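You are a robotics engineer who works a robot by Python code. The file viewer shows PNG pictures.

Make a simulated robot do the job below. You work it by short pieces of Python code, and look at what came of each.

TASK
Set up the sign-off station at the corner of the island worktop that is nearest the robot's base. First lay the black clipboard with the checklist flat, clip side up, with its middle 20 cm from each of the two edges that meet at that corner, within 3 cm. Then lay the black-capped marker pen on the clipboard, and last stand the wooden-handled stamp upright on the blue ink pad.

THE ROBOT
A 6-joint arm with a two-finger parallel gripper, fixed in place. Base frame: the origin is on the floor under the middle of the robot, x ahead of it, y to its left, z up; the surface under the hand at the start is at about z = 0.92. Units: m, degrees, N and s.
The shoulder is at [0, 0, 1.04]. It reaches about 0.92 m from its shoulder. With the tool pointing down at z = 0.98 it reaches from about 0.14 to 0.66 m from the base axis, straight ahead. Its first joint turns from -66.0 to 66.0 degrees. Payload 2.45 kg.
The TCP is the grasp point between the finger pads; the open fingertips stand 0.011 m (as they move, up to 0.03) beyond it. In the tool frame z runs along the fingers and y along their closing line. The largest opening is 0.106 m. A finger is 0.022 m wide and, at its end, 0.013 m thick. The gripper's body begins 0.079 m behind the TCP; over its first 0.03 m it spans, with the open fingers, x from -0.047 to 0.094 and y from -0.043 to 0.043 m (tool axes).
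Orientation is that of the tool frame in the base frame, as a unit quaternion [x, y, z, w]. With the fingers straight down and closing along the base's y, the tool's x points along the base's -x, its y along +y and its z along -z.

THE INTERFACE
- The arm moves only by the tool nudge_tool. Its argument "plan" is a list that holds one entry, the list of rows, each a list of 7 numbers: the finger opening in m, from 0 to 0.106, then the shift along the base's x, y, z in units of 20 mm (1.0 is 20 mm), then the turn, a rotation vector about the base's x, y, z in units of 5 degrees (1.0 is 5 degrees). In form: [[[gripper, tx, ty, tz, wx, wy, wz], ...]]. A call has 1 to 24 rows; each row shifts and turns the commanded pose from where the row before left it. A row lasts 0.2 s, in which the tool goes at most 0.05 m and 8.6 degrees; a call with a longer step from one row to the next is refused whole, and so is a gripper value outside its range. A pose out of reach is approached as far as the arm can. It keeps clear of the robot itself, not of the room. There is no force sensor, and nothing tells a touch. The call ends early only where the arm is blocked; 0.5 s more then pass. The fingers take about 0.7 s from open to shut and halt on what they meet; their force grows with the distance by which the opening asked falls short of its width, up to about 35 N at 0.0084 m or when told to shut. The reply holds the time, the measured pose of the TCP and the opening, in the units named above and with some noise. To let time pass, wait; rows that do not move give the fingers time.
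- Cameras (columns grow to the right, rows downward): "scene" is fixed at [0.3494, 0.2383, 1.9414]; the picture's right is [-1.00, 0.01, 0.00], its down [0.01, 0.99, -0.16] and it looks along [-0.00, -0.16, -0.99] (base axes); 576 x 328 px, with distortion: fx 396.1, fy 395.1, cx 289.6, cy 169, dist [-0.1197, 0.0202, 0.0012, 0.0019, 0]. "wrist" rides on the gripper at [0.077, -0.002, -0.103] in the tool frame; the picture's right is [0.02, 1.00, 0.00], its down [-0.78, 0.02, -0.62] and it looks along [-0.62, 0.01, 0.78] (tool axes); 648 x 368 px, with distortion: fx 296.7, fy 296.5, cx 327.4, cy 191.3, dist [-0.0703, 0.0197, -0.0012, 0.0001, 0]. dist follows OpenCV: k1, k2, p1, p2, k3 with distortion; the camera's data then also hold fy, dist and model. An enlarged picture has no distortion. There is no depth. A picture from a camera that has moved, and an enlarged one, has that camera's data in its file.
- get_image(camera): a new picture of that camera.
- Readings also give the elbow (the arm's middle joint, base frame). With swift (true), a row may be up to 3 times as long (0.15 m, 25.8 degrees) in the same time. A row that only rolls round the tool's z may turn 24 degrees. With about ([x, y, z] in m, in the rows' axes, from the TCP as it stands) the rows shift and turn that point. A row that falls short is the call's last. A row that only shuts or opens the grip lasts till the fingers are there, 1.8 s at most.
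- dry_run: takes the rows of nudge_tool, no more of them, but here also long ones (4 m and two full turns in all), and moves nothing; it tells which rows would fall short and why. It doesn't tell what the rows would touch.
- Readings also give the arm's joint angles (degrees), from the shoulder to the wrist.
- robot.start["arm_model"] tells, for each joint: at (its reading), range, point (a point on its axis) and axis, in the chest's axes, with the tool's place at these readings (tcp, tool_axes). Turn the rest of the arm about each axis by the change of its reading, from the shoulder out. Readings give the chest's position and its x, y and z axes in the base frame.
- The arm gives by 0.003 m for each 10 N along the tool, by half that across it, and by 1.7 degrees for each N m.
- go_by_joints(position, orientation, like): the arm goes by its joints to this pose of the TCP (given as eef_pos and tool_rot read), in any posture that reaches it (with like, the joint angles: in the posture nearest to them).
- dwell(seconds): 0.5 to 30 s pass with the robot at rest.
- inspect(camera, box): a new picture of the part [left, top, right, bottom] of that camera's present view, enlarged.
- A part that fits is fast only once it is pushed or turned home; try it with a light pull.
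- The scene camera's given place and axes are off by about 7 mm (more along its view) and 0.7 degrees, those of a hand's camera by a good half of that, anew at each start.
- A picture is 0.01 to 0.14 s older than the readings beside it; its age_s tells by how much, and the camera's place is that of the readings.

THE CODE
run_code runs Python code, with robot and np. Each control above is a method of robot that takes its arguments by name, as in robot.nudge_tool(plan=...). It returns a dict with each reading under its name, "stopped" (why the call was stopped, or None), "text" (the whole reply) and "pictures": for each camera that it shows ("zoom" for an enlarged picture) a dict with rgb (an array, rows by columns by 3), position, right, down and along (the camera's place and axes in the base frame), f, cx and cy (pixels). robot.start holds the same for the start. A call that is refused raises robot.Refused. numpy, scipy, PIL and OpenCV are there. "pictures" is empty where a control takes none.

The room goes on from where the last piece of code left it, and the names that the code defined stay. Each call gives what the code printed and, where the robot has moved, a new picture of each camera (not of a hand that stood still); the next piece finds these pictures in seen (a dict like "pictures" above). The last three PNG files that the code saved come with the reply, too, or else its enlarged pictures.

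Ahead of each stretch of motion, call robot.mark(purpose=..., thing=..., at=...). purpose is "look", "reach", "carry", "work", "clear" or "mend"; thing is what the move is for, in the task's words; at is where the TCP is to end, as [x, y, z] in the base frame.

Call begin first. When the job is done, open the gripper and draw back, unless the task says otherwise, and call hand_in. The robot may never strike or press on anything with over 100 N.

Request:
begin()

```text
The code runs in /workdir/runs/start0.
t: 0.0
eef_pos: [0.3906, 0.0407, 1.2065]
tool_rot: [-0.001, 1.0, 0.0, 0.002]
opening: 0.1062
joint angles: [-6.0, 3.0, 0.0, 73.6, 0.1, 89.9, 5.9]
elbow: [0.0166, 0.0004, 1.3509]
chest position: [-0.0001, -0.0013, 1.0393]
chest axes: [[1.0, 0.0, 0.0], [0.0, 1.0, 0.0], [0.0, 0.0, 1.0]]
at 0 s; pictures: scene, wrist
```

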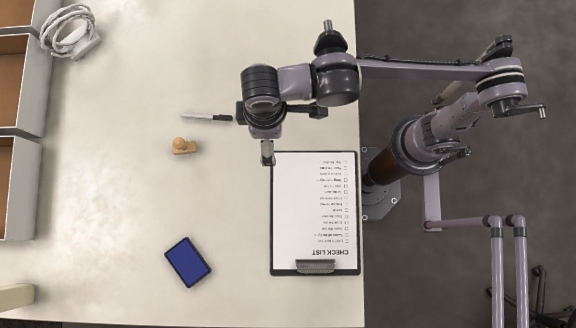

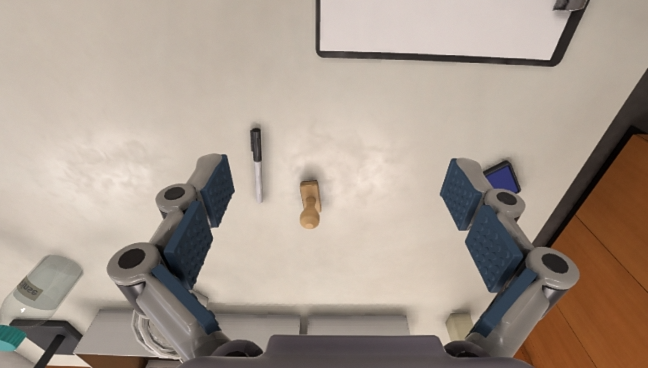

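```python
import pprint
print({k:v for k,v in robot.start.items() if k not in('pictures',)})
for c,p in robot.start['pictures'].items():
    print(c,{k:v for k,v in p.items() if k!='rgb'})
from PIL import Image
im=robot.start['pictures']['scene']['rgb']
Image.fromarray(im).resize((1728,984),Image.LANCZOS).save('s.png')
im=robot.start['pictures']['wrist']['rgb']
Image.fromarray(im).resize((1620,920),Image.LANCZOS).save('w.png')
```

```text
{'stopped': None, 'text': 't: 0.0\neef_pos: [0.3906, 0.0407, 1.2065]\ntool_rot: [-0.001, 1.0, 0.0, 0.002]\nopening: 0.1062\njoint angles: [-6.0, 3.0, 0.0, 73.6, 0.1, 89.9, 5.9]\nelbow: [0.0166, 0.0004, 1.3509]\nchest position: [-0.0001, -0.0013, 1.0393]\nchest axes: [[1.0, 0.0, 0.0], [0.0, 1.0, 0.0], [0.0, 0.0, 1.0]]', 't': 0.0, 'eef_pos': [0.3906, 0.0407, 1.2065], 'tool_rot': [-0.001, 1.0, 0.0, 0.002], 'opening': 0.1062, 'joint angles': [-6.0, 3.0, 0.0, 73.6, 0.1, 89.9, 5.9], 'elbow': [0.0166, 0.0004, 1.3509], 'chest position': [-0.0001, -0.0013, 1.0393], 'chest axes': [[1.0, 0.0, 0.0], [0.0, 1.0, 0.0], [0.0, 0.0, 1.0]], 'arm_model': {'at': [-6.01, 2.95, 0.0, 73.64, 0.11, 89.93, 5.92], 'range': [[-64.0, 64.0], [-52.0, 84.0], [0.0, 0.0], [28.0, 167.0], [-164.0, 164.0], [-115.0, 115.0], [-172.0, 172.0]], 'point': [[0.0, 0.0, -0.115], [0.0, 0.0, 0.0], [0.0048, 0.0005, 0.0935], [0.016, 0.0017, 0.3116], [0.2908, 0.0306, 0.3927], [0.3902, 0.0411, 0.3927], [0.3903, 0.0412, 0.3287]], 'axis': [[0.0, 0.0, -1.0], [0.0, 0.0, 0.0], [0.0, 0.0, 0.0], [0.0, 0.0, 0.0], [0.9945, 0.1047, 0.0], [-0.1047, 0.9945, 0.0018], [0.001, 0.002, -1.0]], 'slides': [False, False, False, False, False, False, False], 'tcp': [0.3905, 0.0415, 0.1667], 'tool_axes': [[-1.0, -0.0015, -0.001], [-0.0015, 1.0, 0.002], [0.001, 0.002, -1.0]]}}
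scene {'position': array([0.3494, 0.2383, 1.9414]), 'right': array([-1.    ,  0.0087,  0.    ]), 'down': array([ 0.0086,  0.9866, -0.1631]), 'along': array([-0.0014, -0.1631, -0.9866]), 'f': 396.1, 'cx': 289.6, 'cy': 169.0, 'fy': 395.1, 'dist': array([-0.1197,  0.0202,  0.0012,  0.0019,  0.    ]), 'model': 'radial', 'age_s': 0.12}
wrist {'position': array([0.315 , 0.039 , 1.3098]), 'right': array([-0.0229,  0.9997,  0.0018]), 'down': array([0.7834, 0.0168, 0.6213]), 'along': array([ 0.6211,  0.0158, -0.7836]), 'f': 296.7, 'cx': 327.4, 'cy': 191.3, 'fy': 296.5, 'dist': array([-0.0703,  0.0197, -0.0012,  0.0001,  0.    ]), 'model': 'radial', 'age_s': 0.029}
at 0 s; pictures: s.png, w.png
```

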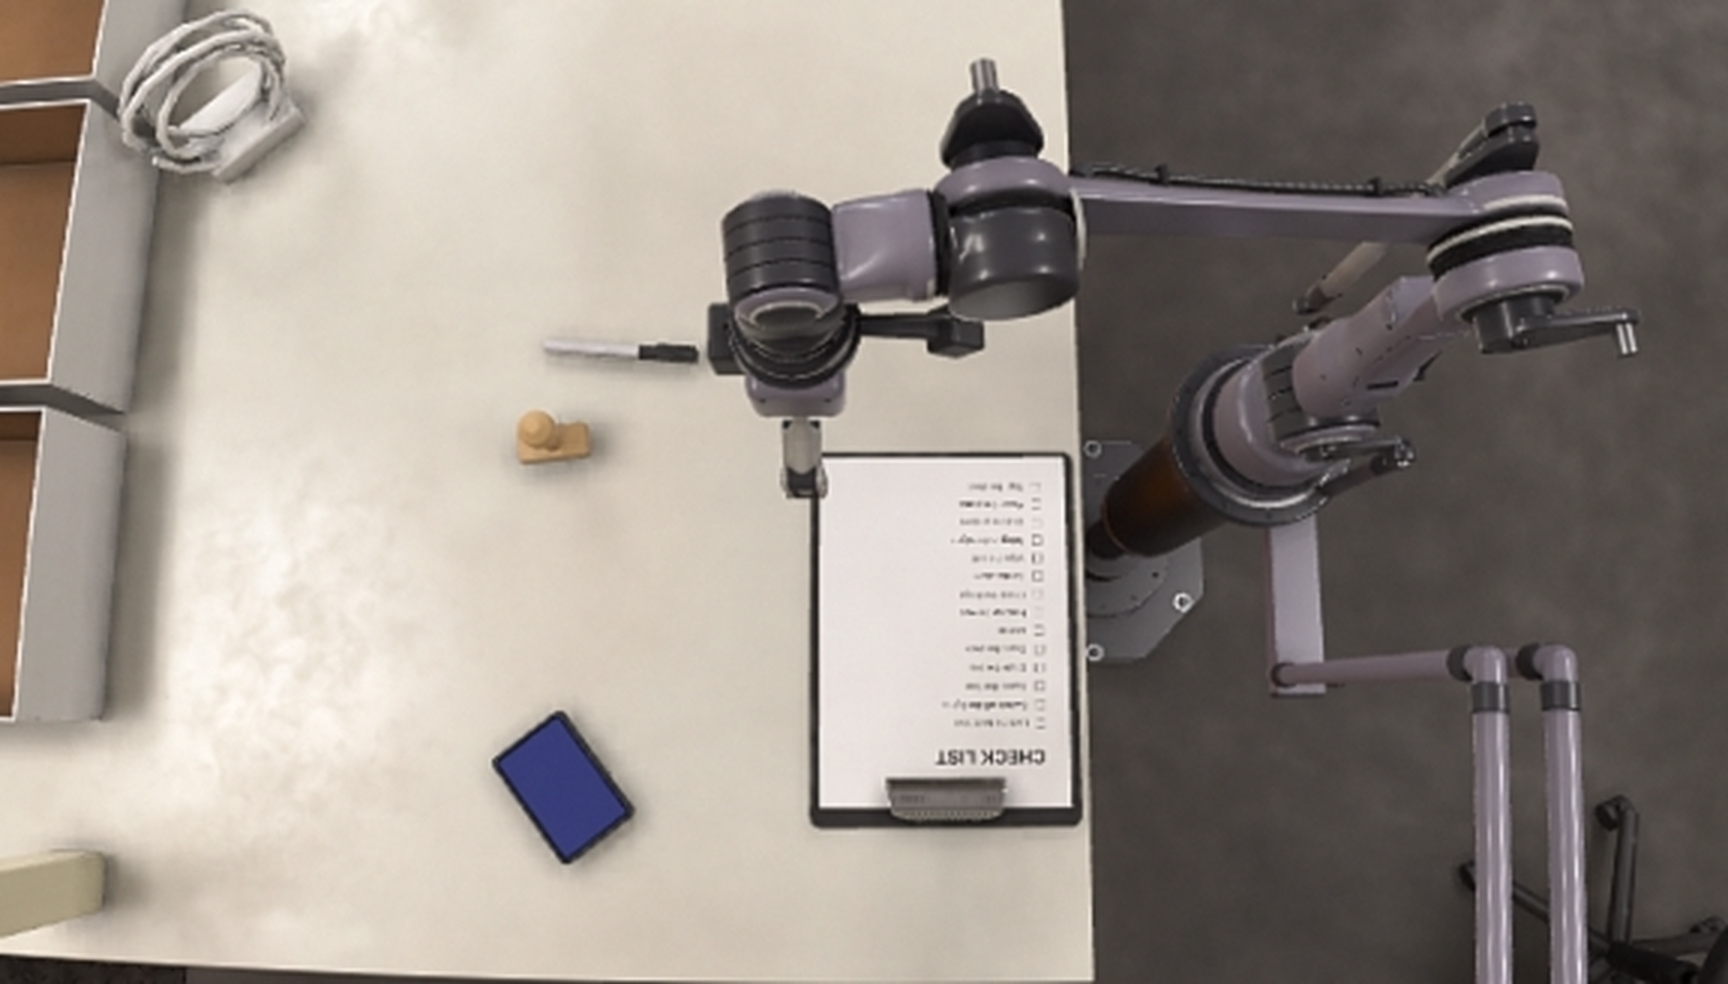

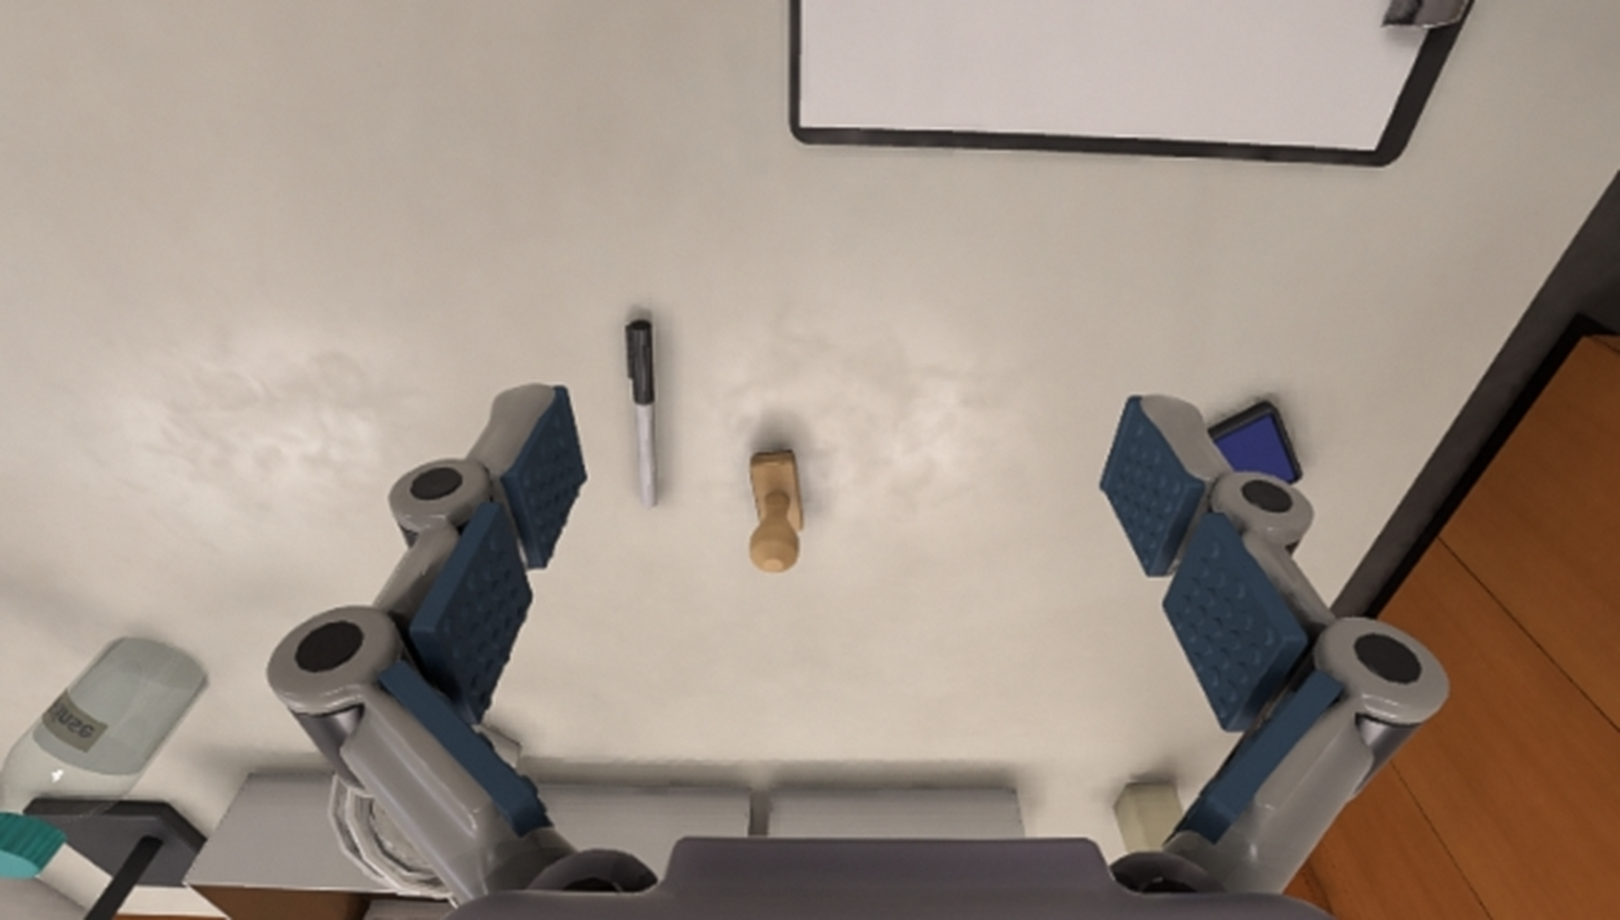

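```python
import cv2
Z={}
def insp(name,cam,box):
    r=robot.inspect(camera=cam,box=box)
    p=r['pictures']['zoom']; Z[name]=p
    Image.fromarray(p['rgb']).save(name+'.png')
    print(name,p['rgb'].shape,{k:v for k,v in p.items() if k!='rgb'})
    return p
insp('clip','scene',[260,230,380,328])
insp('cb','scene',[240,135,400,290])
insp('pen','scene',[155,100,255,170])
```

```text
clip (326, 576, 3) {'position': array([0.3494, 0.2383, 1.9414]), 'right': array([-1.    ,  0.0087,  0.    ]), 'down': array([ 0.0086,  0.9866, -0.1631]), 'along': array([-0.0014, -0.1631, -0.9866]), 'f': 1269.3, 'cx': 188.3, 'cy': -196.7, 'age_s': 0.12}
cb (326, 576, 3) {'position': array([0.3494, 0.2383, 1.9414]), 'right': array([-1.    ,  0.0087,  0.    ]), 'down': array([ 0.0086,  0.9866, -0.1631]), 'along': array([-0.0014, -0.1631, -0.9866]), 'f': 818.1, 'cx': 223.9, 'cy': 71.0, 'age_s': 0.12}
pen (326, 576, 3) {'position': array([0.3494, 0.2383, 1.9414]), 'right': array([-1.    ,  0.0087,  0.    ]), 'down': array([ 0.0086,  0.9866, -0.1631]), 'along': array([-0.0014, -0.1631, -0.9866]), 'f': 1804.4, 'cx': 679.7, 'cy': 321.7, 'age_s': 0.12}
at 0 s; pictures: clip.png, cb.png, pen.png
```

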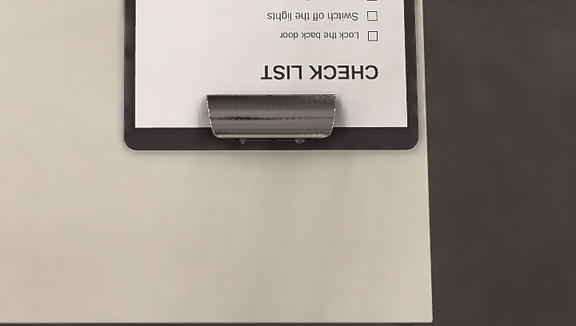

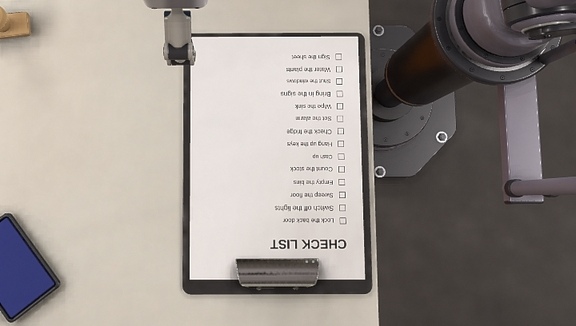

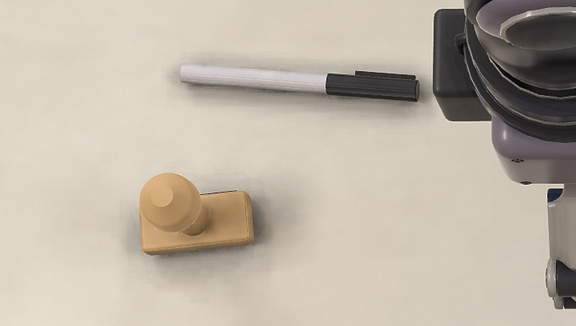

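```python
insp('clip2','scene',[285,245,345,285])
insp('wclip','wrist',[500,0,620,70])
insp('pad','scene',[150,230,230,295])
def ray(p,u,v):
    if 'dist' in p and p.get('dist') is not None:
        K=np.array([[p['f'],0,p['cx']],[0,p.get('fy',p['f']),p['cy']],[0,0,1]])
        x,y=cv2.undistortPoints(np.array([[[u,v]]],float),K,np.array(p['dist'],float))[0,0]
    else:
        x=(u-p['cx'])/p['f']; y=(v-p['cy'])/p.get('fy',p['f'])
    d=np.array(p['along'])+x*np.array(p['right'])+y*np.array(p['down'])
    return np.array(p['position']),d/np.linalg.norm(d)
def at(p,u,v,z=0.92):
    o,d=ray(p,u,v); return o+d*(z-o[2])/d[2]
def proj(p,X):
    d=np.array(X)-p['position']
    c=np.array([d@p['right'],d@p['down'],d@p['along']])
    K=np.array([[p['f'],0,p['cx']],[0,p.get('fy',p['f']),p['cy']],[0,0,1]])
    dist=np.array(p['dist'],float) if p.get('dist') is not None else np.zeros(5)
    return cv2.projectPoints(c[None],np.zeros(3),np.zeros(3),K,dist)[0][0,0]
def tri(*obs):
    A=np.zeros((3,3));b=np.zeros(3);rs=[]
    for p,u,v in obs:
        o,d=ray(p,u,v);M=np.eye(3)-np.outer(d,d);A+=M;b+=M@o;rs.append((M,o))
    X=np.linalg.solve(A,b)
    return X,[float(np.linalg.norm(M@(X-o))) for M,o in rs]
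np.set_printoptions(precision=4,suppress=True)
S0=robot.start['pictures']['scene'];W0=robot.start['pictures']['wrist']
print('corner',at(Z['clip'],433,322),at(Z['clip'],0,323),at(Z['clip'],423,0), at(S0,1062/3,0))
print('cb',[at(Z['cb'],*q) for q in[(184,33),(365,33),(372,295),(183,295)]])
print('wrist cb',[at(W0,q[0]/2.5,q[1]/2.5) for q in [(790,143),(1397,168)]])
print('wrist edge',[at(W0,q[0]/2.5,q[1]/2.5) for q in [(1618,172),(1332,610)]])
print('pen',at(Z['pen'],180,73,.926),at(Z['pen'],419,90,.926),at(W0,650/2.5,505/2.5,.926),at(W0,640/2.5,322/2.5,.926))
print(tri((Z['pen'],180,73),(W0,650/2.5,505/2.5)),tri((Z['pen'],419,90),(W0,640/2.5,322/2.5)))
print('stamp top',tri((Z['pen'],166,196),(W0,774/2.5,558/2.5)))
```

```text
clip2 (326, 576, 3) {'position': array([0.3494, 0.2383, 1.9414]), 'right': array([-1.    ,  0.0087,  0.    ]), 'down': array([ 0.0086,  0.9866, -0.1631]), 'along': array([-0.0014, -0.1631, -0.9866]), 'f': 3140.6, 'cx': 84.5, 'cy': -606.2, 'age_s': 0.12}
wclip (372, 648, 3) {'position': array([0.315 , 0.039 , 1.3098]), 'right': array([-0.0229,  0.9997,  0.0018]), 'down': array([0.7834, 0.0168, 0.6213]), 'along': array([ 0.6211,  0.0158, -0.7836]), 'f': 1414.9, 'cx': -843.0, 'cy': 968.3, 'age_s': 0.029}
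pad (326, 576, 3) {'position': array([0.3494, 0.2383, 1.9414]), 'right': array([-1.    ,  0.0087,  0.    ]), 'down': array([ 0.0086,  0.9866, -0.1631]), 'along': array([-0.0014, -0.1631, -0.9866]), 'f': 1892.0, 'cx': 774.6, 'cy': -293.9, 'age_s': 0.12}
corner [0.1645 0.4727 0.92  ] [0.4953 0.4706 0.92  ] [0.1627 0.2296 0.92  ] [ 0.1578 -0.4261  0.92  ]
cb [array([0.3984, 0.0199, 0.92  ]), array([0.1676, 0.0219, 0.92  ]), array([0.171 , 0.3459, 0.92  ]), array([0.3999, 0.3439, 0.92  ])]
wrist cb [array([0.4111, 0.0278, 0.92  ]), array([0.4112, 0.344 , 0.92  ])]
wrist edge [array([0.4083, 0.4662, 0.92  ]), array([0.7524, 0.4677, 0.92  ])]
pen [ 0.6383 -0.0792  0.926 ] [ 0.4987 -0.0677  0.926 ] [ 0.645  -0.0676  0.926 ] [ 0.508  -0.0574  0.926 ]
(array([ 0.633 , -0.0687,  0.942 ]), [0.0053037433044397465, 0.005303743304439801]) (array([ 0.4933, -0.0538,  0.9577]), [0.004269424583579272, 0.004269424583579208])
stamp top (array([0.6202, 0.0169, 1.0026]), [0.004158782851182245, 0.004158782851182283])
at 0 s; pictures: clip2.png, wclip.png, pad.png
```

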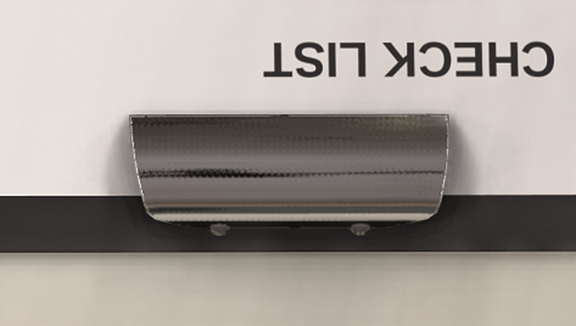

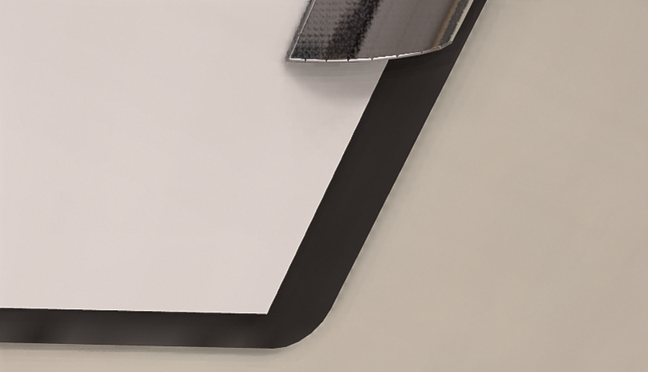

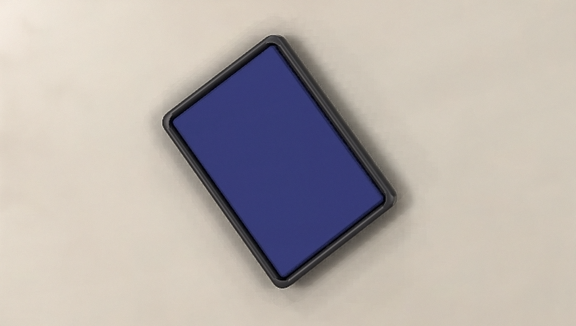

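```python
from scipy.spatial.transform import Rotation as R, Slerp
from scipy.interpolate import CubicSpline, PchipInterpolator
print('far side of worktop still seen at',at(W0,2,2),at(W0,2,250))
R0=R.from_quat([0,1,0,0])
def ori(yaw=0,pitch=0):
    return R.from_euler('z',yaw,degrees=True)*R.from_euler('y',pitch,degrees=True)*R0
st={'p':np.array(robot.start['eef_pos']),'r':R.from_quat(robot.start['tool_rot']),'g':0.106}
def plan(pts,r1=None,g=None,v=0.036,w=7.0,n=None,gspan=(0,1),rspan=(0,1),nmin=3):
    P=np.array([st['p']]+[np.array(q,float) for q in pts])
    d=np.r_[0,np.cumsum(np.linalg.norm(np.diff(P,axis=0),axis=1)+1e-9)]
    f=PchipInterpolator(d/d[-1],P,axis=0)
    ss=np.linspace(0,1,400);Q=f(ss);L=np.r_[0,np.cumsum(np.linalg.norm(np.diff(Q,axis=0),axis=1)+1e-12)]
    r1=st['r'] if r1 is None else r1
    rv=(r1*st['r'].inv()).as_rotvec(degrees=True)
    if n is None:
        n=int(max(nmin,np.ceil(1.33*L[-1]/v),np.ceil(1.33*np.linalg.norm(rv)/w/(rspan[1]-rspan[0]))))
    t=np.linspace(0,1,1001);vel=np.clip(np.minimum(t,1-t)/0.25,0,1);vel=0.5-0.5*np.cos(np.pi*vel)
    s=np.cumsum(vel);s=(s-s[0])/(s[-1]-s[0]);s=np.interp(np.linspace(0,1,n+1),t,s)
    X=f(np.interp(s*L[-1],L,ss))
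    a=np.clip((s-rspan[0])/(rspan[1]-rspan[0]),0,1)
    g1=st['g'] if g is None else g
    rows=[]
    for i in range(n):
        gi=g1 if s[i+1]>=gspan[0] else st['g']
        rows.append([float(gi)]+list((X[i+1]-X[i])/0.02)+list(rv*(a[i+1]-a[i])/5))
    return [[float(x) for x in r] for r in rows],P[-1],r1,g1
LOG=[]
def show(r):
    print({k:r[k] for k in('t','eef_pos','tool_rot','opening','joint angles','stopped')})
def run(pl):
    rows,p,r1,g=pl
    r=robot.nudge_tool(plan=[rows]);show(r);LOG.append(r)
    st['p']=p.copy();st['r']=r1;st['g']=g
    if r['stopped']:
        print(r['text']);st['p']=np.array(r['eef_pos']);st['r']=R.from_quat(r['tool_rot'])
    return r
pl=plan([[0.335,0.20,1.12],[0.292,0.322,1.01]],ori(0),g=0.07)
print(len(pl[0]),robot.dry_run(plan=[pl[0]])['text'])
```

```text
far side of worktop still seen at [ 0.3527 -0.3369  0.92  ] [ 0.8007 -0.6456  0.92  ]
14 every row is in reach
at 0 s; pictures: scene, wrist
```

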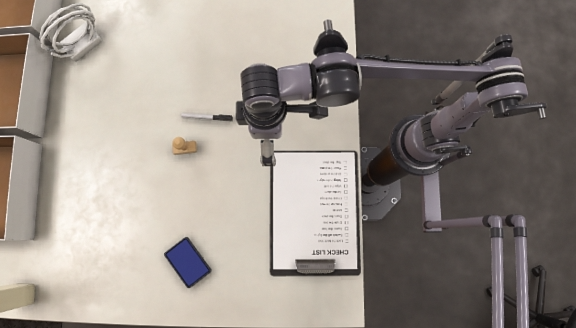

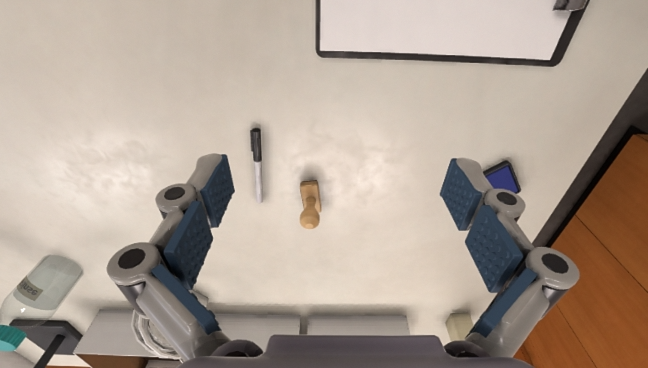

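```python
insp('w0pen','wrist',[230,115,350,235])
insp('w0cb','wrist',[300,0,420,70])
insp('w0pad','wrist',[460,140,560,220])
```

```text
w0pen (372, 648, 3) {'position': array([0.315 , 0.039 , 1.3098]), 'right': array([-0.0229,  0.9997,  0.0018]), 'down': array([0.7834, 0.0168, 0.6213]), 'along': array([ 0.6211,  0.0158, -0.7836]), 'f': 909.8, 'cx': 440.2, 'cy': 236.5, 'age_s': 0.029}
w0cb (372, 648, 3) {'position': array([0.315 , 0.039 , 1.3098]), 'right': array([-0.0229,  0.9997,  0.0018]), 'down': array([0.7834, 0.0168, 0.6213]), 'along': array([ 0.6211,  0.0158, -0.7836]), 'f': 1478.2, 'cx': 156.0, 'cy': 983.2, 'age_s': 0.029}
w0pad (372, 648, 3) {'position': array([0.315 , 0.039 , 1.3098]), 'right': array([-0.0229,  0.9997,  0.0018]), 'down': array([0.7834, 0.0168, 0.6213]), 'along': array([ 0.6211,  0.0158, -0.7836]), 'f': 1325.4, 'cx': -516.9, 'cy': 237.4, 'age_s': 0.029}
at 0 s; pictures: w0pen.png, w0cb.png, w0pad.png
```

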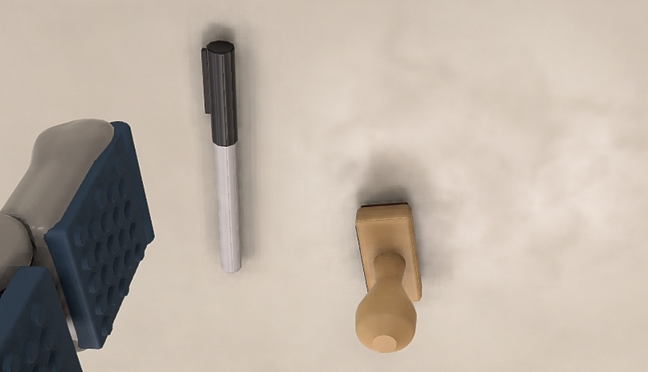

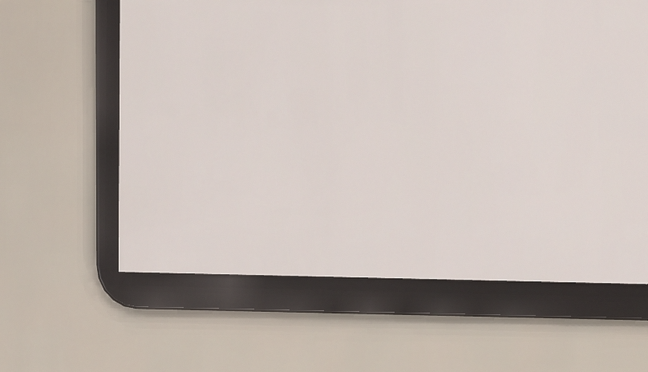

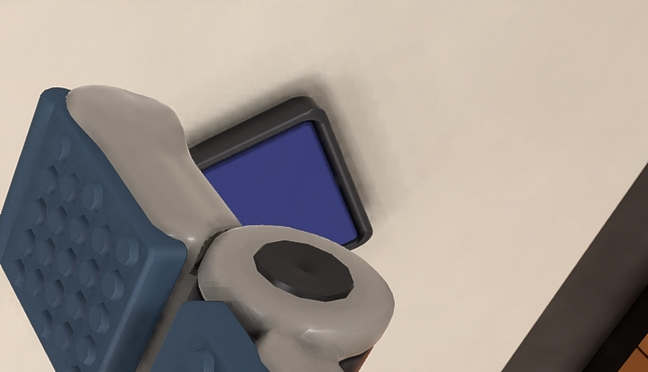

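```python
robot.mark(purpose='reach',thing='black clipboard with the checklist',at=[0.292,0.322,0.935])
r=run(pl)
```

```text
{'t': 3.2, 'eef_pos': [0.2903, 0.3247, 1.0101], 'tool_rot': [-0.001, 1.0, 0.0, 0.002], 'opening': 0.0699, 'joint angles': [-48.1, 12.7, 0.0, 112.1, 0.0, 89.9, 48.0], 'stopped': None}
at 3 s; pictures: scene, wrist
```

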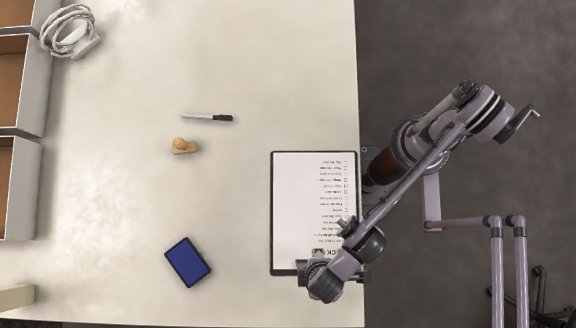

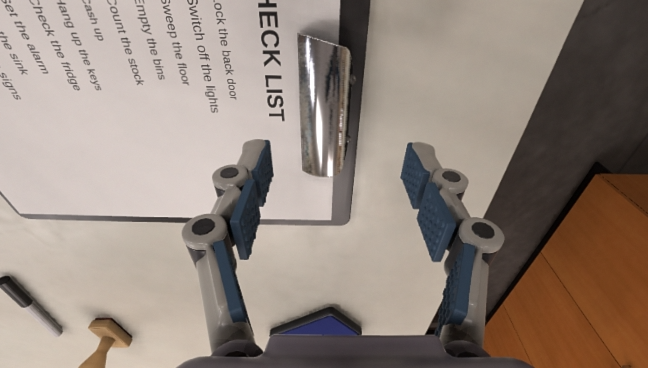

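```python
W1=seen['wrist'];S1=seen['scene']
insp('w1a','wrist',[280,20,380,100])
insp('w1b','wrist',[280,140,380,230])
insp('w1c','wrist',[0,195,140,368])
```

```text
w1a (372, 648, 3) {'position': array([0.2151, 0.3228, 1.1113]), 'right': array([-0.0242,  0.9997,  0.0008]), 'down': array([0.7821, 0.0184, 0.623 ]), 'along': array([ 0.6228,  0.0158, -0.7822]), 'f': 1325.4, 'cx': 312.1, 'cy': 782.6, 'age_s': 0.041}
w1b (372, 648, 3) {'position': array([0.2151, 0.3228, 1.1113]), 'right': array([-0.0242,  0.9997,  0.0008]), 'down': array([0.7821, 0.0184, 0.623 ]), 'along': array([ 0.6228,  0.0158, -0.7822]), 'f': 1221.1, 'cx': 313.1, 'cy': 211.8, 'age_s': 0.041}
w1c (372, 648, 3) {'position': array([0.2151, 0.3228, 1.1113]), 'right': array([-0.0242,  0.9997,  0.0008]), 'down': array([0.7821, 0.0184, 0.623 ]), 'along': array([ 0.6228,  0.0158, -0.7822]), 'f': 594.3, 'cx': 711.0, 'cy': -8.0, 'age_s': 0.041}
at 3 s; pictures: w1a.png, w1b.png, w1c.png
```

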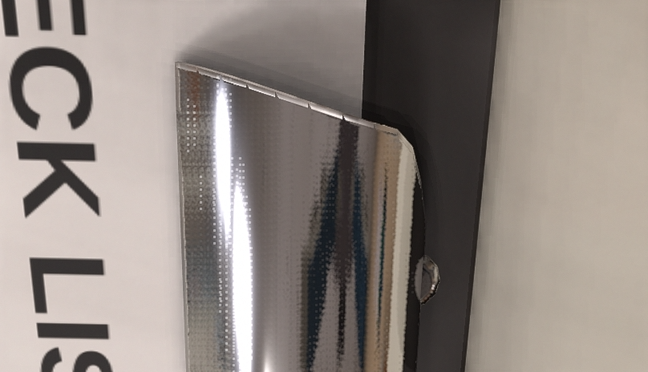

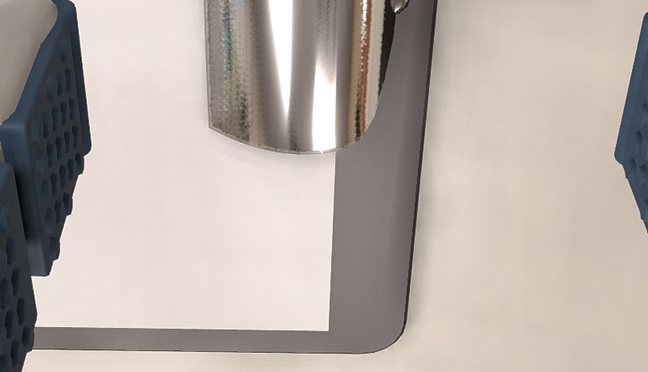

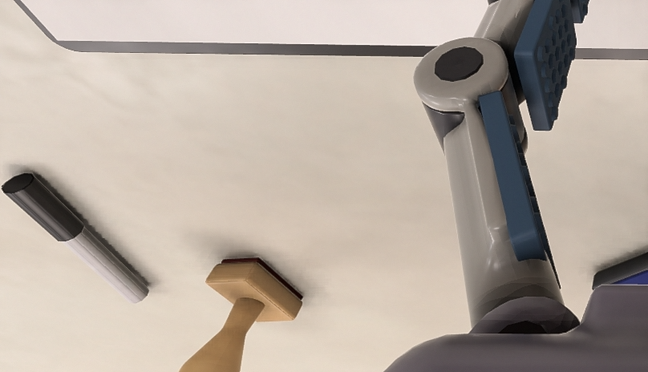

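```python
print('paper corner far+y',tri((Z['wclip'],267,314),(Z['w1b'],328,330)))
print('paper corner far-y',tri((Z['w0cb'],119,271),(Z['w1c'],56,40)))
print('clip front far',tri((Z['wclip'],288,60),(Z['w1b'],209,127)))
print('pen tail',tri((Z['w0pen'],231,270),(Z['w1c'],141,297)))
print('pen cap',tri((Z['w0pen'],220,47),(Z['w1c'],18,183)))
print('pen cap joint',tri((Z['w0pen'],224,146),(Z['w1c'],72,236)))
# profile: rays from wclip, matched to the far end curve in w1b
cur1=[(209,127),(225,136),(245,145),(270,151),(300,154),(325,153),(345,148),(360,140),(370,125),(380,95),(388,50)]
cur0=np.array([(288,60),(320,61),(350,60),(385,58),(412,54),(440,48),(452,40),(462,22),(472,0)],float)
tt=np.linspace(0,len(cur0)-1,200);c0=np.c_[np.interp(tt,range(len(cur0)),cur0[:,0]),np.interp(tt,range(len(cur0)),cur0[:,1])]
for q in cur1:
    best=min([tri((Z['wclip'],*c),(Z['w1b'],*q)) for c in c0],key=lambda t:t[1][0]);print(q,best)
for z in(.92,.925,.93):
    print(z,at(Z['w1a'],176,62,z),at(Z['w1b'],209,127,z),at(Z['w1a'],425,200,z),at(Z['w1a'],480,200,z),at(Z['w1a'],428,280,z))
```

```text
paper corner far+y (array([0.4037, 0.3308, 0.9161]), [0.00012321059937667772, 0.00012321059937668962])
paper corner far-y (array([0.4046, 0.033 , 0.9156]), [0.0007705140035347633, 0.0007705140035346323])
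clip front far (array([0.3484, 0.3061, 0.918 ]), [0.0003288090748338158, 0.00032880907483378305])
pen tail (array([ 0.6555, -0.071 ,  0.9157]), [0.0011162647651222148, 0.001116264765122107])
pen cap (array([ 0.5155, -0.0595,  0.9165]), [0.0009529382312848681, 0.0009529382312847973])
pen cap joint (array([ 0.5708, -0.0643,  0.9171]), [0.0010726973165264238, 0.0010726973165266006])
(209, 127) (array([0.3481, 0.3063, 0.9189]), [1.3052090182711836e-05, 1.305209018257665e-05])
(225, 136) (array([0.3478, 0.3096, 0.9222]), [1.1720497377706485e-05, 1.1720497377830975e-05])
(245, 145) (array([0.3472, 0.3135, 0.9257]), [1.532731975143512e-05, 1.5327319751493184e-05])
(270, 151) (array([0.3465, 0.3182, 0.9285]), [8.079557243038974e-06, 8.079557242900298e-06])
(300, 154) (array([0.3454, 0.3237, 0.9308]), [1.6683438023548855e-08, 1.6683438157517974e-08])
(325, 153) (array([0.3441, 0.3282, 0.9321]), [9.340897113932046e-06, 9.340897114087417e-06])
(345, 148) (array([0.3427, 0.3316, 0.9319]), [0.00042016886542102895, 0.00042016886542103595])
(360, 140) (array([0.343 , 0.3343, 0.9286]), [0.0005851218403579541, 0.0005851218403578754])
(370, 125) (array([0.3428, 0.3366, 0.9249]), [8.070765905424234e-06, 8.070765905507508e-06])
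(380, 95) (array([0.3476, 0.3395, 0.9073]), [4.952287818484744e-07, 4.952287817993436e-07])
(388, 50) (array([0.3507, 0.3424, 0.8849]), [7.547258956181269e-06, 7.547258956217612e-06])
0.92 [0.2492 0.3063 0.92  ] [0.3473 0.3064 0.92  ] [0.2653 0.3396 0.92  ] [0.2651 0.3471 0.92  ] [0.276  0.3409 0.92  ]
0.925 [0.2483 0.3067 0.925 ] [0.3439 0.3068 0.925 ] [0.264  0.3392 0.925 ] [0.2638 0.3465 0.925 ] [0.2744 0.3404 0.925 ]
0.93 [0.2475 0.3071 0.93  ] [0.3404 0.3073 0.93  ] [0.2626 0.3387 0.93  ] [0.2625 0.3459 0.93  ] [0.2728 0.3399 0.93  ]
at 3 s; pictures: none, as the robot has not moved
```

```python
insp('f1l','wrist',[235,130,305,210])
insp('f1r','wrist',[385,130,455,210])
im=W0['rgb']
a=np.hstack([im[140:240,180:260],im[140:240,425:505]])
Image.fromarray(a).resize((160*8,100*8),Image.BICUBIC).save('f0.png')
```

```text
f1l (372, 648, 3) {'position': array([0.2151, 0.3228, 1.1113]), 'right': array([-0.0242,  0.9997,  0.0008]), 'down': array([0.7821, 0.0184, 0.623 ]), 'along': array([ 0.6228,  0.0158, -0.7822]), 'f': 1367.2, 'cx': 590.3, 'cy': 284.9, 'age_s': 0.041}
f1r (372, 648, 3) {'position': array([0.2151, 0.3228, 1.1113]), 'right': array([-0.0242,  0.9997,  0.0008]), 'down': array([0.7821, 0.0184, 0.623 ]), 'along': array([ 0.6228,  0.0158, -0.7822]), 'f': 1358.3, 'cx': -104.8, 'cy': 284.7, 'age_s': 0.041}
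at 3 s; pictures: f1l.png, f1r.png, f0.png
```

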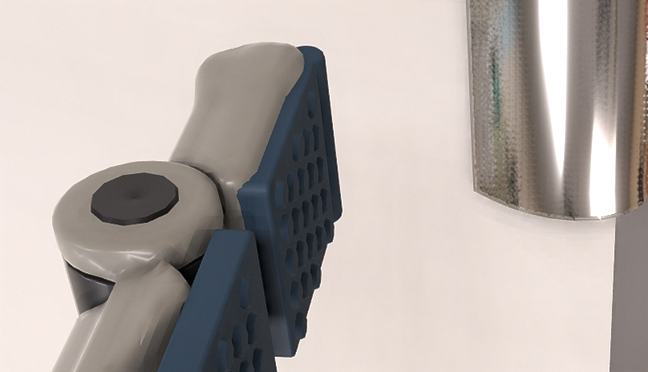

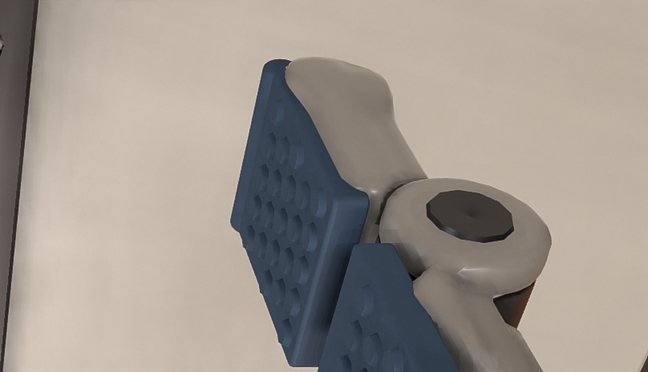

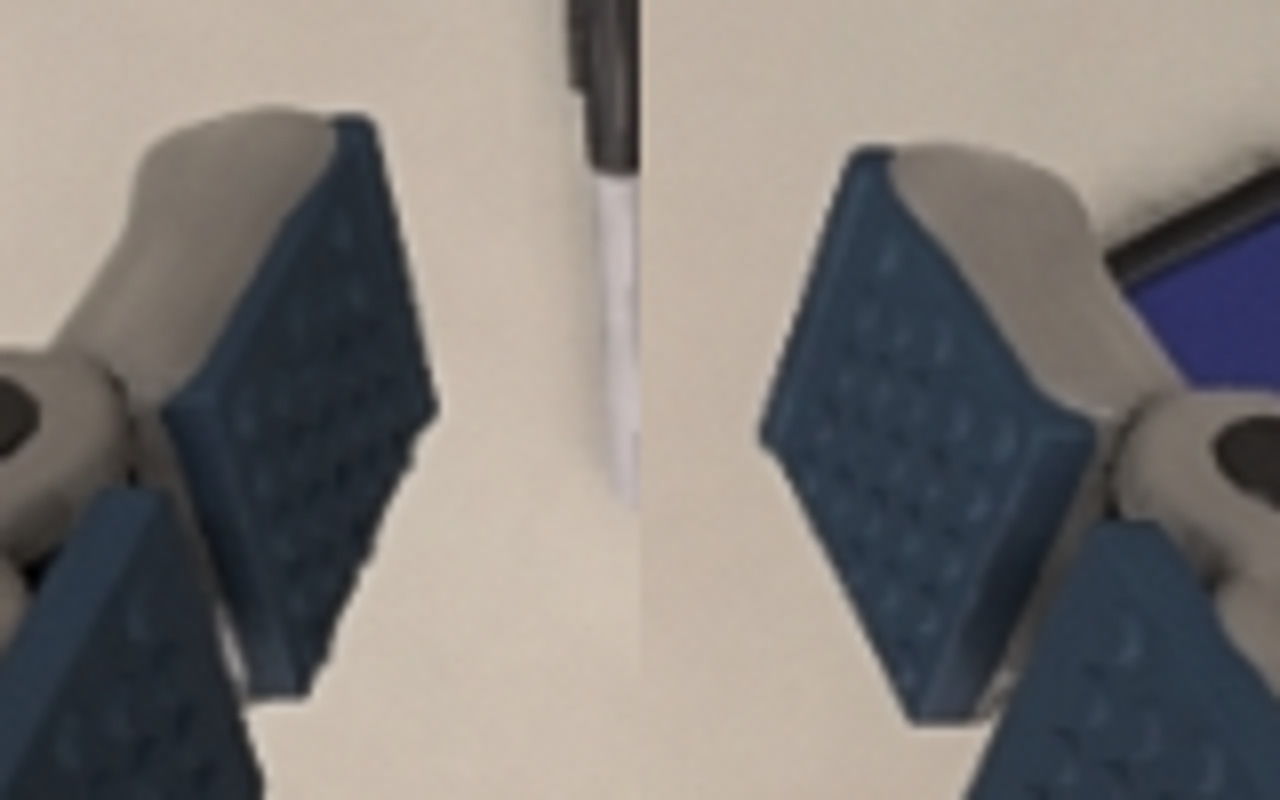

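```python
def pair(pl_,ql,pr_,qr,w):
    o,a=ray(pl_,*ql);o,b=ray(pr_,*qr)
    # points differ by w along y (least squares)
    s=np.linalg.lstsq(np.c_[-a,b],np.array([0,w,0]),rcond=None)[0]
    return o+a*s[0],o+b*s[1]
for nm,ql,qr in(('near',(324,48),(264,62)),('far',(342,216),(231,226))):
    A,B=pair(Z['f1l'],ql,Z['f1r'],qr,0.0699+0.001);print(nm,A,B,(A+B)/2-np.array(LOG[0]['eef_pos']))
f=lambda x,y,ox:((x+.5)/8-.5+ox,(y+.5)/8-.5+140)
for nm,ql,qr in(('near',f(376,118,180),f(850-640,150,425)),('far',f(440,410,180),f(758-640,436,425))):
    A,B=pair(W0,ql,W0,qr,0.1062+0.001);print(nm,A,B,(A+B)/2-np.array(robot.start['eef_pos']))
print(W0['position']-robot.start['eef_pos'],W1['position']-LOG[0]['eef_pos'])
```

```text
near [0.2896 0.2952 0.9765] [0.2895 0.3661 0.9765] [-0.0008  0.006  -0.0336]
far [0.3119 0.2954 0.9773] [0.3117 0.3663 0.9772] [ 0.0215  0.0061 -0.0328]
near [ 0.3889 -0.0069  1.1896] [0.3888 0.1003 1.1895] [-0.0017  0.006  -0.0169]
far [ 0.411  -0.0068  1.1896] [0.4109 0.1004 1.1896] [ 0.0204  0.0061 -0.0169]
[-0.0756 -0.0017  0.1033] [-0.0752 -0.0019  0.1012]
at 3 s; pictures: none, as the robot has not moved
```

```python
for i in range(5):
    r=robot.get_image(camera='wrist');p=r['pictures']['wrist']
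    print(r.get('eef_pos'),r.get('tool_rot'),p['position'],p['along'],r.get('joint angles'))
print(r['text'])
p=LOG[0]['pictures'].get('wrist');print(p and (p['position'],p['along']))
```

```text
None None [0.2151 0.3228 1.1113] [ 0.6228  0.0158 -0.7822] None
None None [0.2151 0.3228 1.1113] [ 0.6228  0.0158 -0.7822] None
None None [0.2151 0.3228 1.1113] [ 0.6228  0.0158 -0.7822] None
None None [0.2151 0.3228 1.1113] [ 0.6228  0.0158 -0.7822] None
None None [0.2151 0.3228 1.1113] [ 0.6228  0.0158 -0.7822] None
taken
None
at 3 s; pictures: none, as the robot has not moved
```

```python
from scipy.optimize import least_squares
def axes(p):
    M=np.c_[p['right'],p['down'],p['along']];u,s,vt=np.linalg.svd(M);return u@vt
Rt0=np.array(robot.start['arm_model']['tool_axes']).T
Rt0=R.from_matrix(Rt0).as_matrix()
Rm=Rt0.T@axes(W0); tm=np.array([0.077,-0.002,-0.103])
def tool_of(p):
    Rt=axes(p)@Rm.T; return p['position']-Rt@tm,Rt
def isscene(p): return abs(p['position'][2]-1.9414)<1e-3
CAL={'w':np.zeros(6),'s':np.zeros(6)}
def cor(p,cal=None):
    cal=cal or CAL
    c=cal['s'] if isscene(p) else cal['w'];A=axes(p)
    q=dict(p);B=A@R.from_rotvec(c[:3]).as_matrix()
    q['position']=p['position']+A@c[3:];q['right'],q['down'],q['along']=B.T
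    return q
insp('cb1','scene',[260,140,370,200])
PTS={
'pfy':[('wclip',267,314),('w1b',328,330),('clip',135,127)],
'pfn':[('w0cb',119,271),('w1c',56,40)],
'cff':[('wclip',288,60),('w1b',209,127),('clip2',130,115)],
'cfn':[('w1a',176,62),('clip2',449,115)],
'riv':[('w1a',428,280),('clip2',359,229)],
'tail':[('w0pen',231,269),('w1c',141,295),('pen',180,73)],
'cap':[('w0pen',220,47),('w1c',18,183),('pen',417,91)],
'stop':[('w0pen',384,343),('pen',166,194)],
'pad1':[('w0pad',313,121),('pad',385,203)],
'pad2':[('w0pad',357,237),('pad',282,277)],
}
Z['W0']=W0
FING=[('W0',f(376,118,180),(0.011,-1,0.1062,0)),('W0',f(210,150,425),(0.011,1,0.1062,0)),('W0',f(440,410,180),(-0.011,-1,0.1062,0)),('W0',f(118,436,425),(-0.011,1,0.1062,0)),
('f1l',(324,48),(0.011,-1,0.0699,1)),('f1r',(264,62),(0.011,1,0.0699,1)),('f1l',(342,216),(-0.011,-1,0.0699,1)),('f1r',(231,226),(-0.011,1,0.0699,1))]
def fit():
    names=list(PTS)
    X0=np.array([tri(*[(Z[n],u,v) for n,u,v in PTS[k]])[0] for k in names])
    def res(x):
        cal={'w':x[:6],'s':x[6:12]};ext=[0.011,x[12]];dw=x[13];X=x[14:].reshape(-1,3);o=[]
        C={n:cor(Z[n],cal) for n in Z}
        for k,Xi in zip(names,X):
            for n,u,v in PTS[k]:
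                o+=list((proj(C[n],Xi)-[u,v])/(C[n]['f']*(0.0007 if isscene(Z[n]) else 0.002)))
        for n,q,(xx,sg,w_,e) in FING:
            t,Rt=tool_of(Z[n]);o+=list((proj(C[n],t+Rt@[xx,sg*(w_+dw)/2,ext[e]])-q)/(C[n]['f']*0.003))
        o+=list(x[:3]/0.007)+list(x[3:6]/0.005)+list(x[6:9]/0.012)+list(x[9:12]/0.008)+[dw/0.0015]
        D=dict(zip(names,X));o.append((D['pfy'][2]-D['pfn'][2])/0.0005);o.append((D['cff'][2]-D['cfn'][2])/0.0005);o.append((D['pad1'][2]-D['pad2'][2])/0.0005)
        return np.array(o)
    s=least_squares(res,np.r_[np.zeros(12),0.025,0,X0.ravel()],x_scale=0.01,loss='soft_l1')
    CAL['w']=s.x[:6];CAL['s']=s.x[6:12]
    print('cost',s.cost,'w',np.degrees(s.x[:3]),s.x[3:6],'s',np.degrees(s.x[6:9]),s.x[9:12],'ext',s.x[12:14])
    D=dict(zip(names,s.x[14:].reshape(-1,3)))
    for k in D:print(k,D[k])
    return D
D=fit()
print(tool_of(W1)[0])
```

```text
cb1 (326, 576, 3) {'position': array([0.3494, 0.2383, 1.9414]), 'right': array([-1.    ,  0.0087,  0.    ]), 'down': array([ 0.0086,  0.9866, -0.1631]), 'along': array([-0.0014, -0.1631, -0.9866]), 'f': 2066.2, 'cx': 154.6, 'cy': 158.1, 'age_s': 0.065}
cost 4.406838652079891 w [-0.1955 -0.1188  0.1053] [-0.0049 -0.0029 -0.008 ] s [-0.0278 -0.3885 -0.2781] [-0.0019  0.0006  0.0077] ext [ 0.0245 -0.0003]
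pfy [0.3987 0.3253 0.9204]
pfn [0.3982 0.0272 0.9205]
cff [0.343  0.3007 0.922 ]
cfn [0.2431 0.3009 0.922 ]
riv [0.2715 0.3361 0.9186]
tail [ 0.6479 -0.0774  0.9211]
cap [ 0.509  -0.0656  0.922 ]
stop [0.6307 0.0128 0.9952]
pad1 [0.5597 0.3313 0.9258]
pad2 [0.6114 0.3686 0.9258]
[0.2924 0.3251 1.0085]
at 3 s; pictures: cb1.png
```

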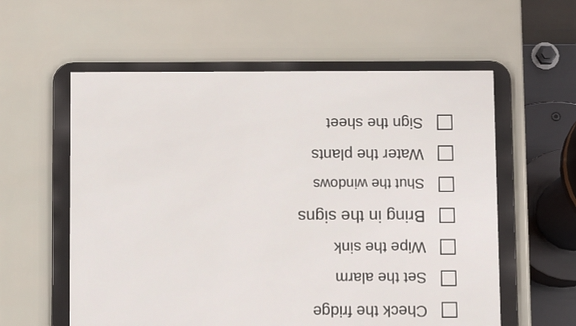

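```python
st['p']=tool_of(W1)[0].copy()
robot.mark(purpose='reach',thing='black clipboard with the checklist',at=[0.293,0.318,0.953])
r=run(plan([[0.293,0.319,0.98],[0.293,0.318,0.953]],g=0.055,n=5))
```

```text
{'t': 4.7, 'eef_pos': [0.2933, 0.3157, 0.9557], 'tool_rot': [-0.001, 1.0, 0.0, 0.002], 'opening': 0.0545, 'joint angles': [-47.0, 16.8, 0.0, 123.2, 0.0, 89.9, 46.9], 'stopped': None}
at 5 s; pictures: scene, wrist
```

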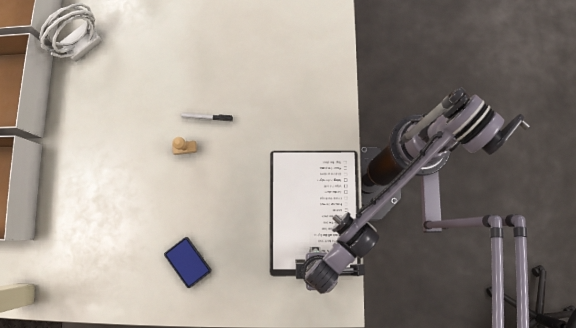

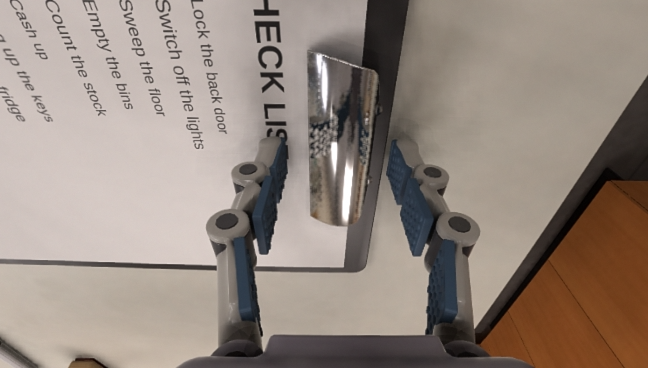

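```python
W2=seen['wrist'];print(tool_of(W2)[0])
insp('w2a','wrist',[255,120,425,200])
insp('w2b','wrist',[290,200,400,280])
insp('w2c','wrist',[290,40,400,110])
```

```text
[0.2957 0.3157 0.9544]
w2a (372, 648, 3) {'position': array([0.2185, 0.3134, 1.0573]), 'right': array([-0.0242,  0.9997,  0.0011]), 'down': array([0.7828, 0.0183, 0.622 ]), 'along': array([ 0.6218,  0.0158, -0.7831]), 'f': 1120.3, 'cx': 275.3, 'cy': 305.4, 'age_s': 0.039}
w2b (372, 648, 3) {'position': array([0.2185, 0.3134, 1.0573]), 'right': array([-0.0242,  0.9997,  0.0011]), 'down': array([0.7828, 0.0183, 0.622 ]), 'along': array([ 0.6218,  0.0158, -0.7831]), 'f': 1361.3, 'cx': 242.1, 'cy': -40.0, 'age_s': 0.039}
w2c (372, 648, 3) {'position': array([0.2185, 0.3134, 1.0573]), 'right': array([-0.0242,  0.9997,  0.0011]), 'down': array([0.7828, 0.0183, 0.622 ]), 'along': array([ 0.6218,  0.0158, -0.7831]), 'f': 1519.3, 'cx': 231.7, 'cy': 790.5, 'age_s': 0.039}
at 5 s; pictures: w2a.png, w2b.png, w2c.png
```

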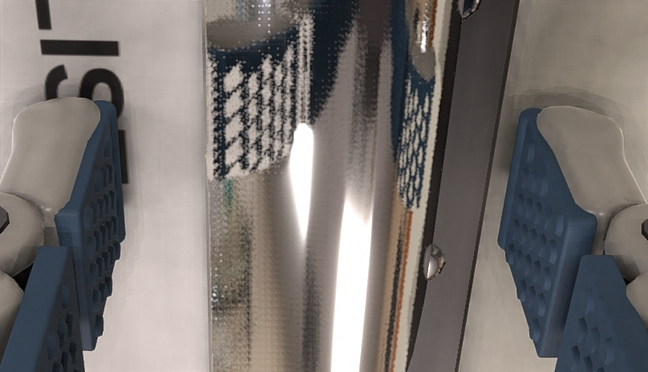

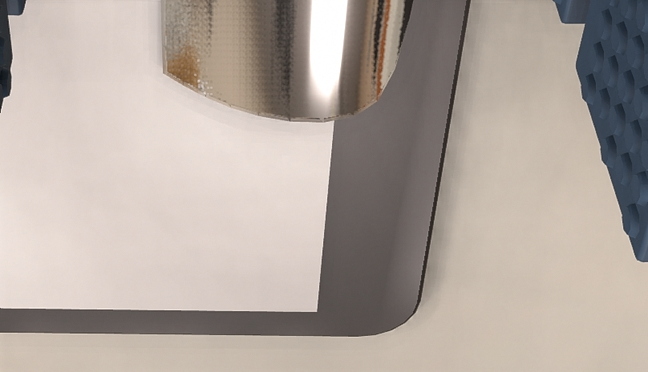

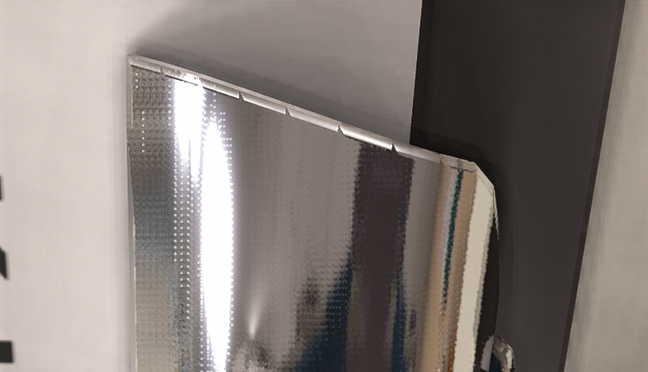

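```python
PTS['pfy'].append(('w2b',317,312));PTS['cff'].append(('w2b',164,72));PTS['cfn'].append(('w2c',128,56))
PTS['pfn'].append(('cb1',71,72))
PTS['riv2']=[('w2a',434,262),('clip2',220,229)]
D=fit()
for nm,ql,qr in(('near',(110,103),(521,112)),('far',(125,238),(498,246))):
    A,B=pair(cor(Z['w2a']),ql,cor(Z['w2a']),qr,0.0545);print(nm,A,B,(A+B)/2-tool_of(W2)[0])
c=cor(Z['w2a'])
print(at(c,207,180,.922),at(c,440,180,.921),at(c,488,180,.92))
```

```text
cost 6.22618136210899 w [-0.3089 -0.1599  0.0751] [-0.0047 -0.0032 -0.008 ] s [-0.0409 -0.4187 -0.2472] [-0.0018  0.0002  0.0079] ext [ 0.0244 -0.0004]
pfy [0.3993 0.325  0.9206]
pfn [0.3988 0.0268 0.9207]
cff [0.3436 0.3004 0.9219]
cfn [0.2435 0.3005 0.9219]
riv [0.272  0.3361 0.9177]
tail [ 0.6479 -0.0774  0.9221]
cap [ 0.5092 -0.0656  0.9227]
stop [0.6307 0.0127 0.996 ]
pad1 [0.5602 0.331  0.926 ]
pad2 [0.6119 0.3682 0.926 ]
riv2 [0.3157 0.3357 0.9199]
near [0.2835 0.2881 0.9294] [0.2836 0.3426 0.9294] [-0.0121 -0.0003 -0.025 ]
far [0.3062 0.2886 0.9282] [0.3063 0.3431 0.9283] [ 0.0106  0.0001 -0.0262]
[0.2999 0.3003 0.922 ] [0.2998 0.3347 0.921 ] [0.3002 0.342  0.92  ]
at 5 s; pictures: none, as the robot has not moved
```

```python
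robot.mark(purpose='reach',thing='black clipboard with the checklist',at=[0.294,0.3175,0.950])
rows=[[0.044,-0.04,0.05,-0.11,0,0,0],[0.038,-0.04,0.04,-0.10,0,0,0],[0.028,0,0,0,0,0,0]]
r=run((rows,st['p']+np.array([-0.0016,0.0018,-0.0042]),st['r'],0.028))
```

```text
{'t': 5.7, 'eef_pos': [0.2921, 0.3162, 0.954], 'tool_rot': [-0.001, 1.0, 0.0, -0.002], 'opening': 0.03, 'joint angles': [-47.3, 16.9, 0.0, 123.5, 0.1, 90.1, 47.3], 'stopped': None}
at 6 s; pictures: scene, wrist
```

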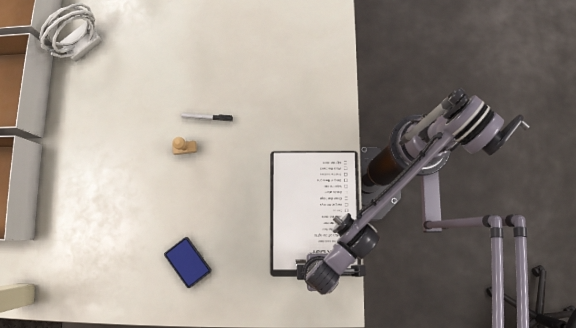

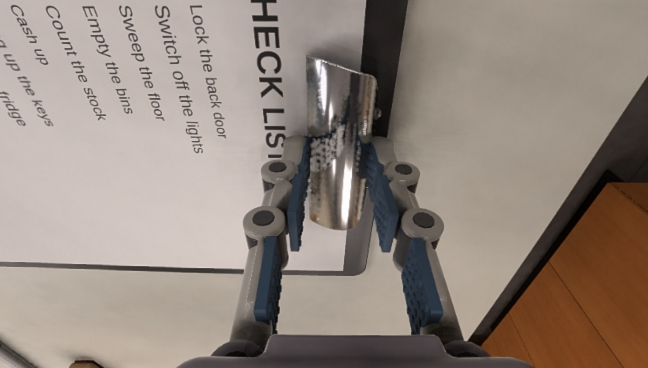

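```python
W3=seen['wrist'];print(tool_of(W3)[0])
insp('w3a','wrist',[265,115,415,200])
insp('w3b','wrist',[290,200,400,280])
c=cor(Z['w3a'])
```

```text
[0.2944 0.3179 0.9541]
w3a (372, 648, 3) {'position': array([0.2173, 0.316 , 1.057 ]), 'right': array([-0.0217,  0.9998, -0.0009]), 'down': array([0.7832, 0.0176, 0.6215]), 'along': array([ 0.6214,  0.0127, -0.7834]), 'f': 1270.6, 'cx': 269.0, 'cy': 332.2, 'age_s': 0.026}
w3b (372, 648, 3) {'position': array([0.2173, 0.316 , 1.057 ]), 'right': array([-0.0217,  0.9998, -0.0009]), 'down': array([0.7832, 0.0176, 0.6215]), 'along': array([ 0.6214,  0.0127, -0.7834]), 'f': 1361.3, 'cx': 242.1, 'cy': -40.0, 'age_s': 0.026}
at 6 s; pictures: w3a.png, w3b.png
```

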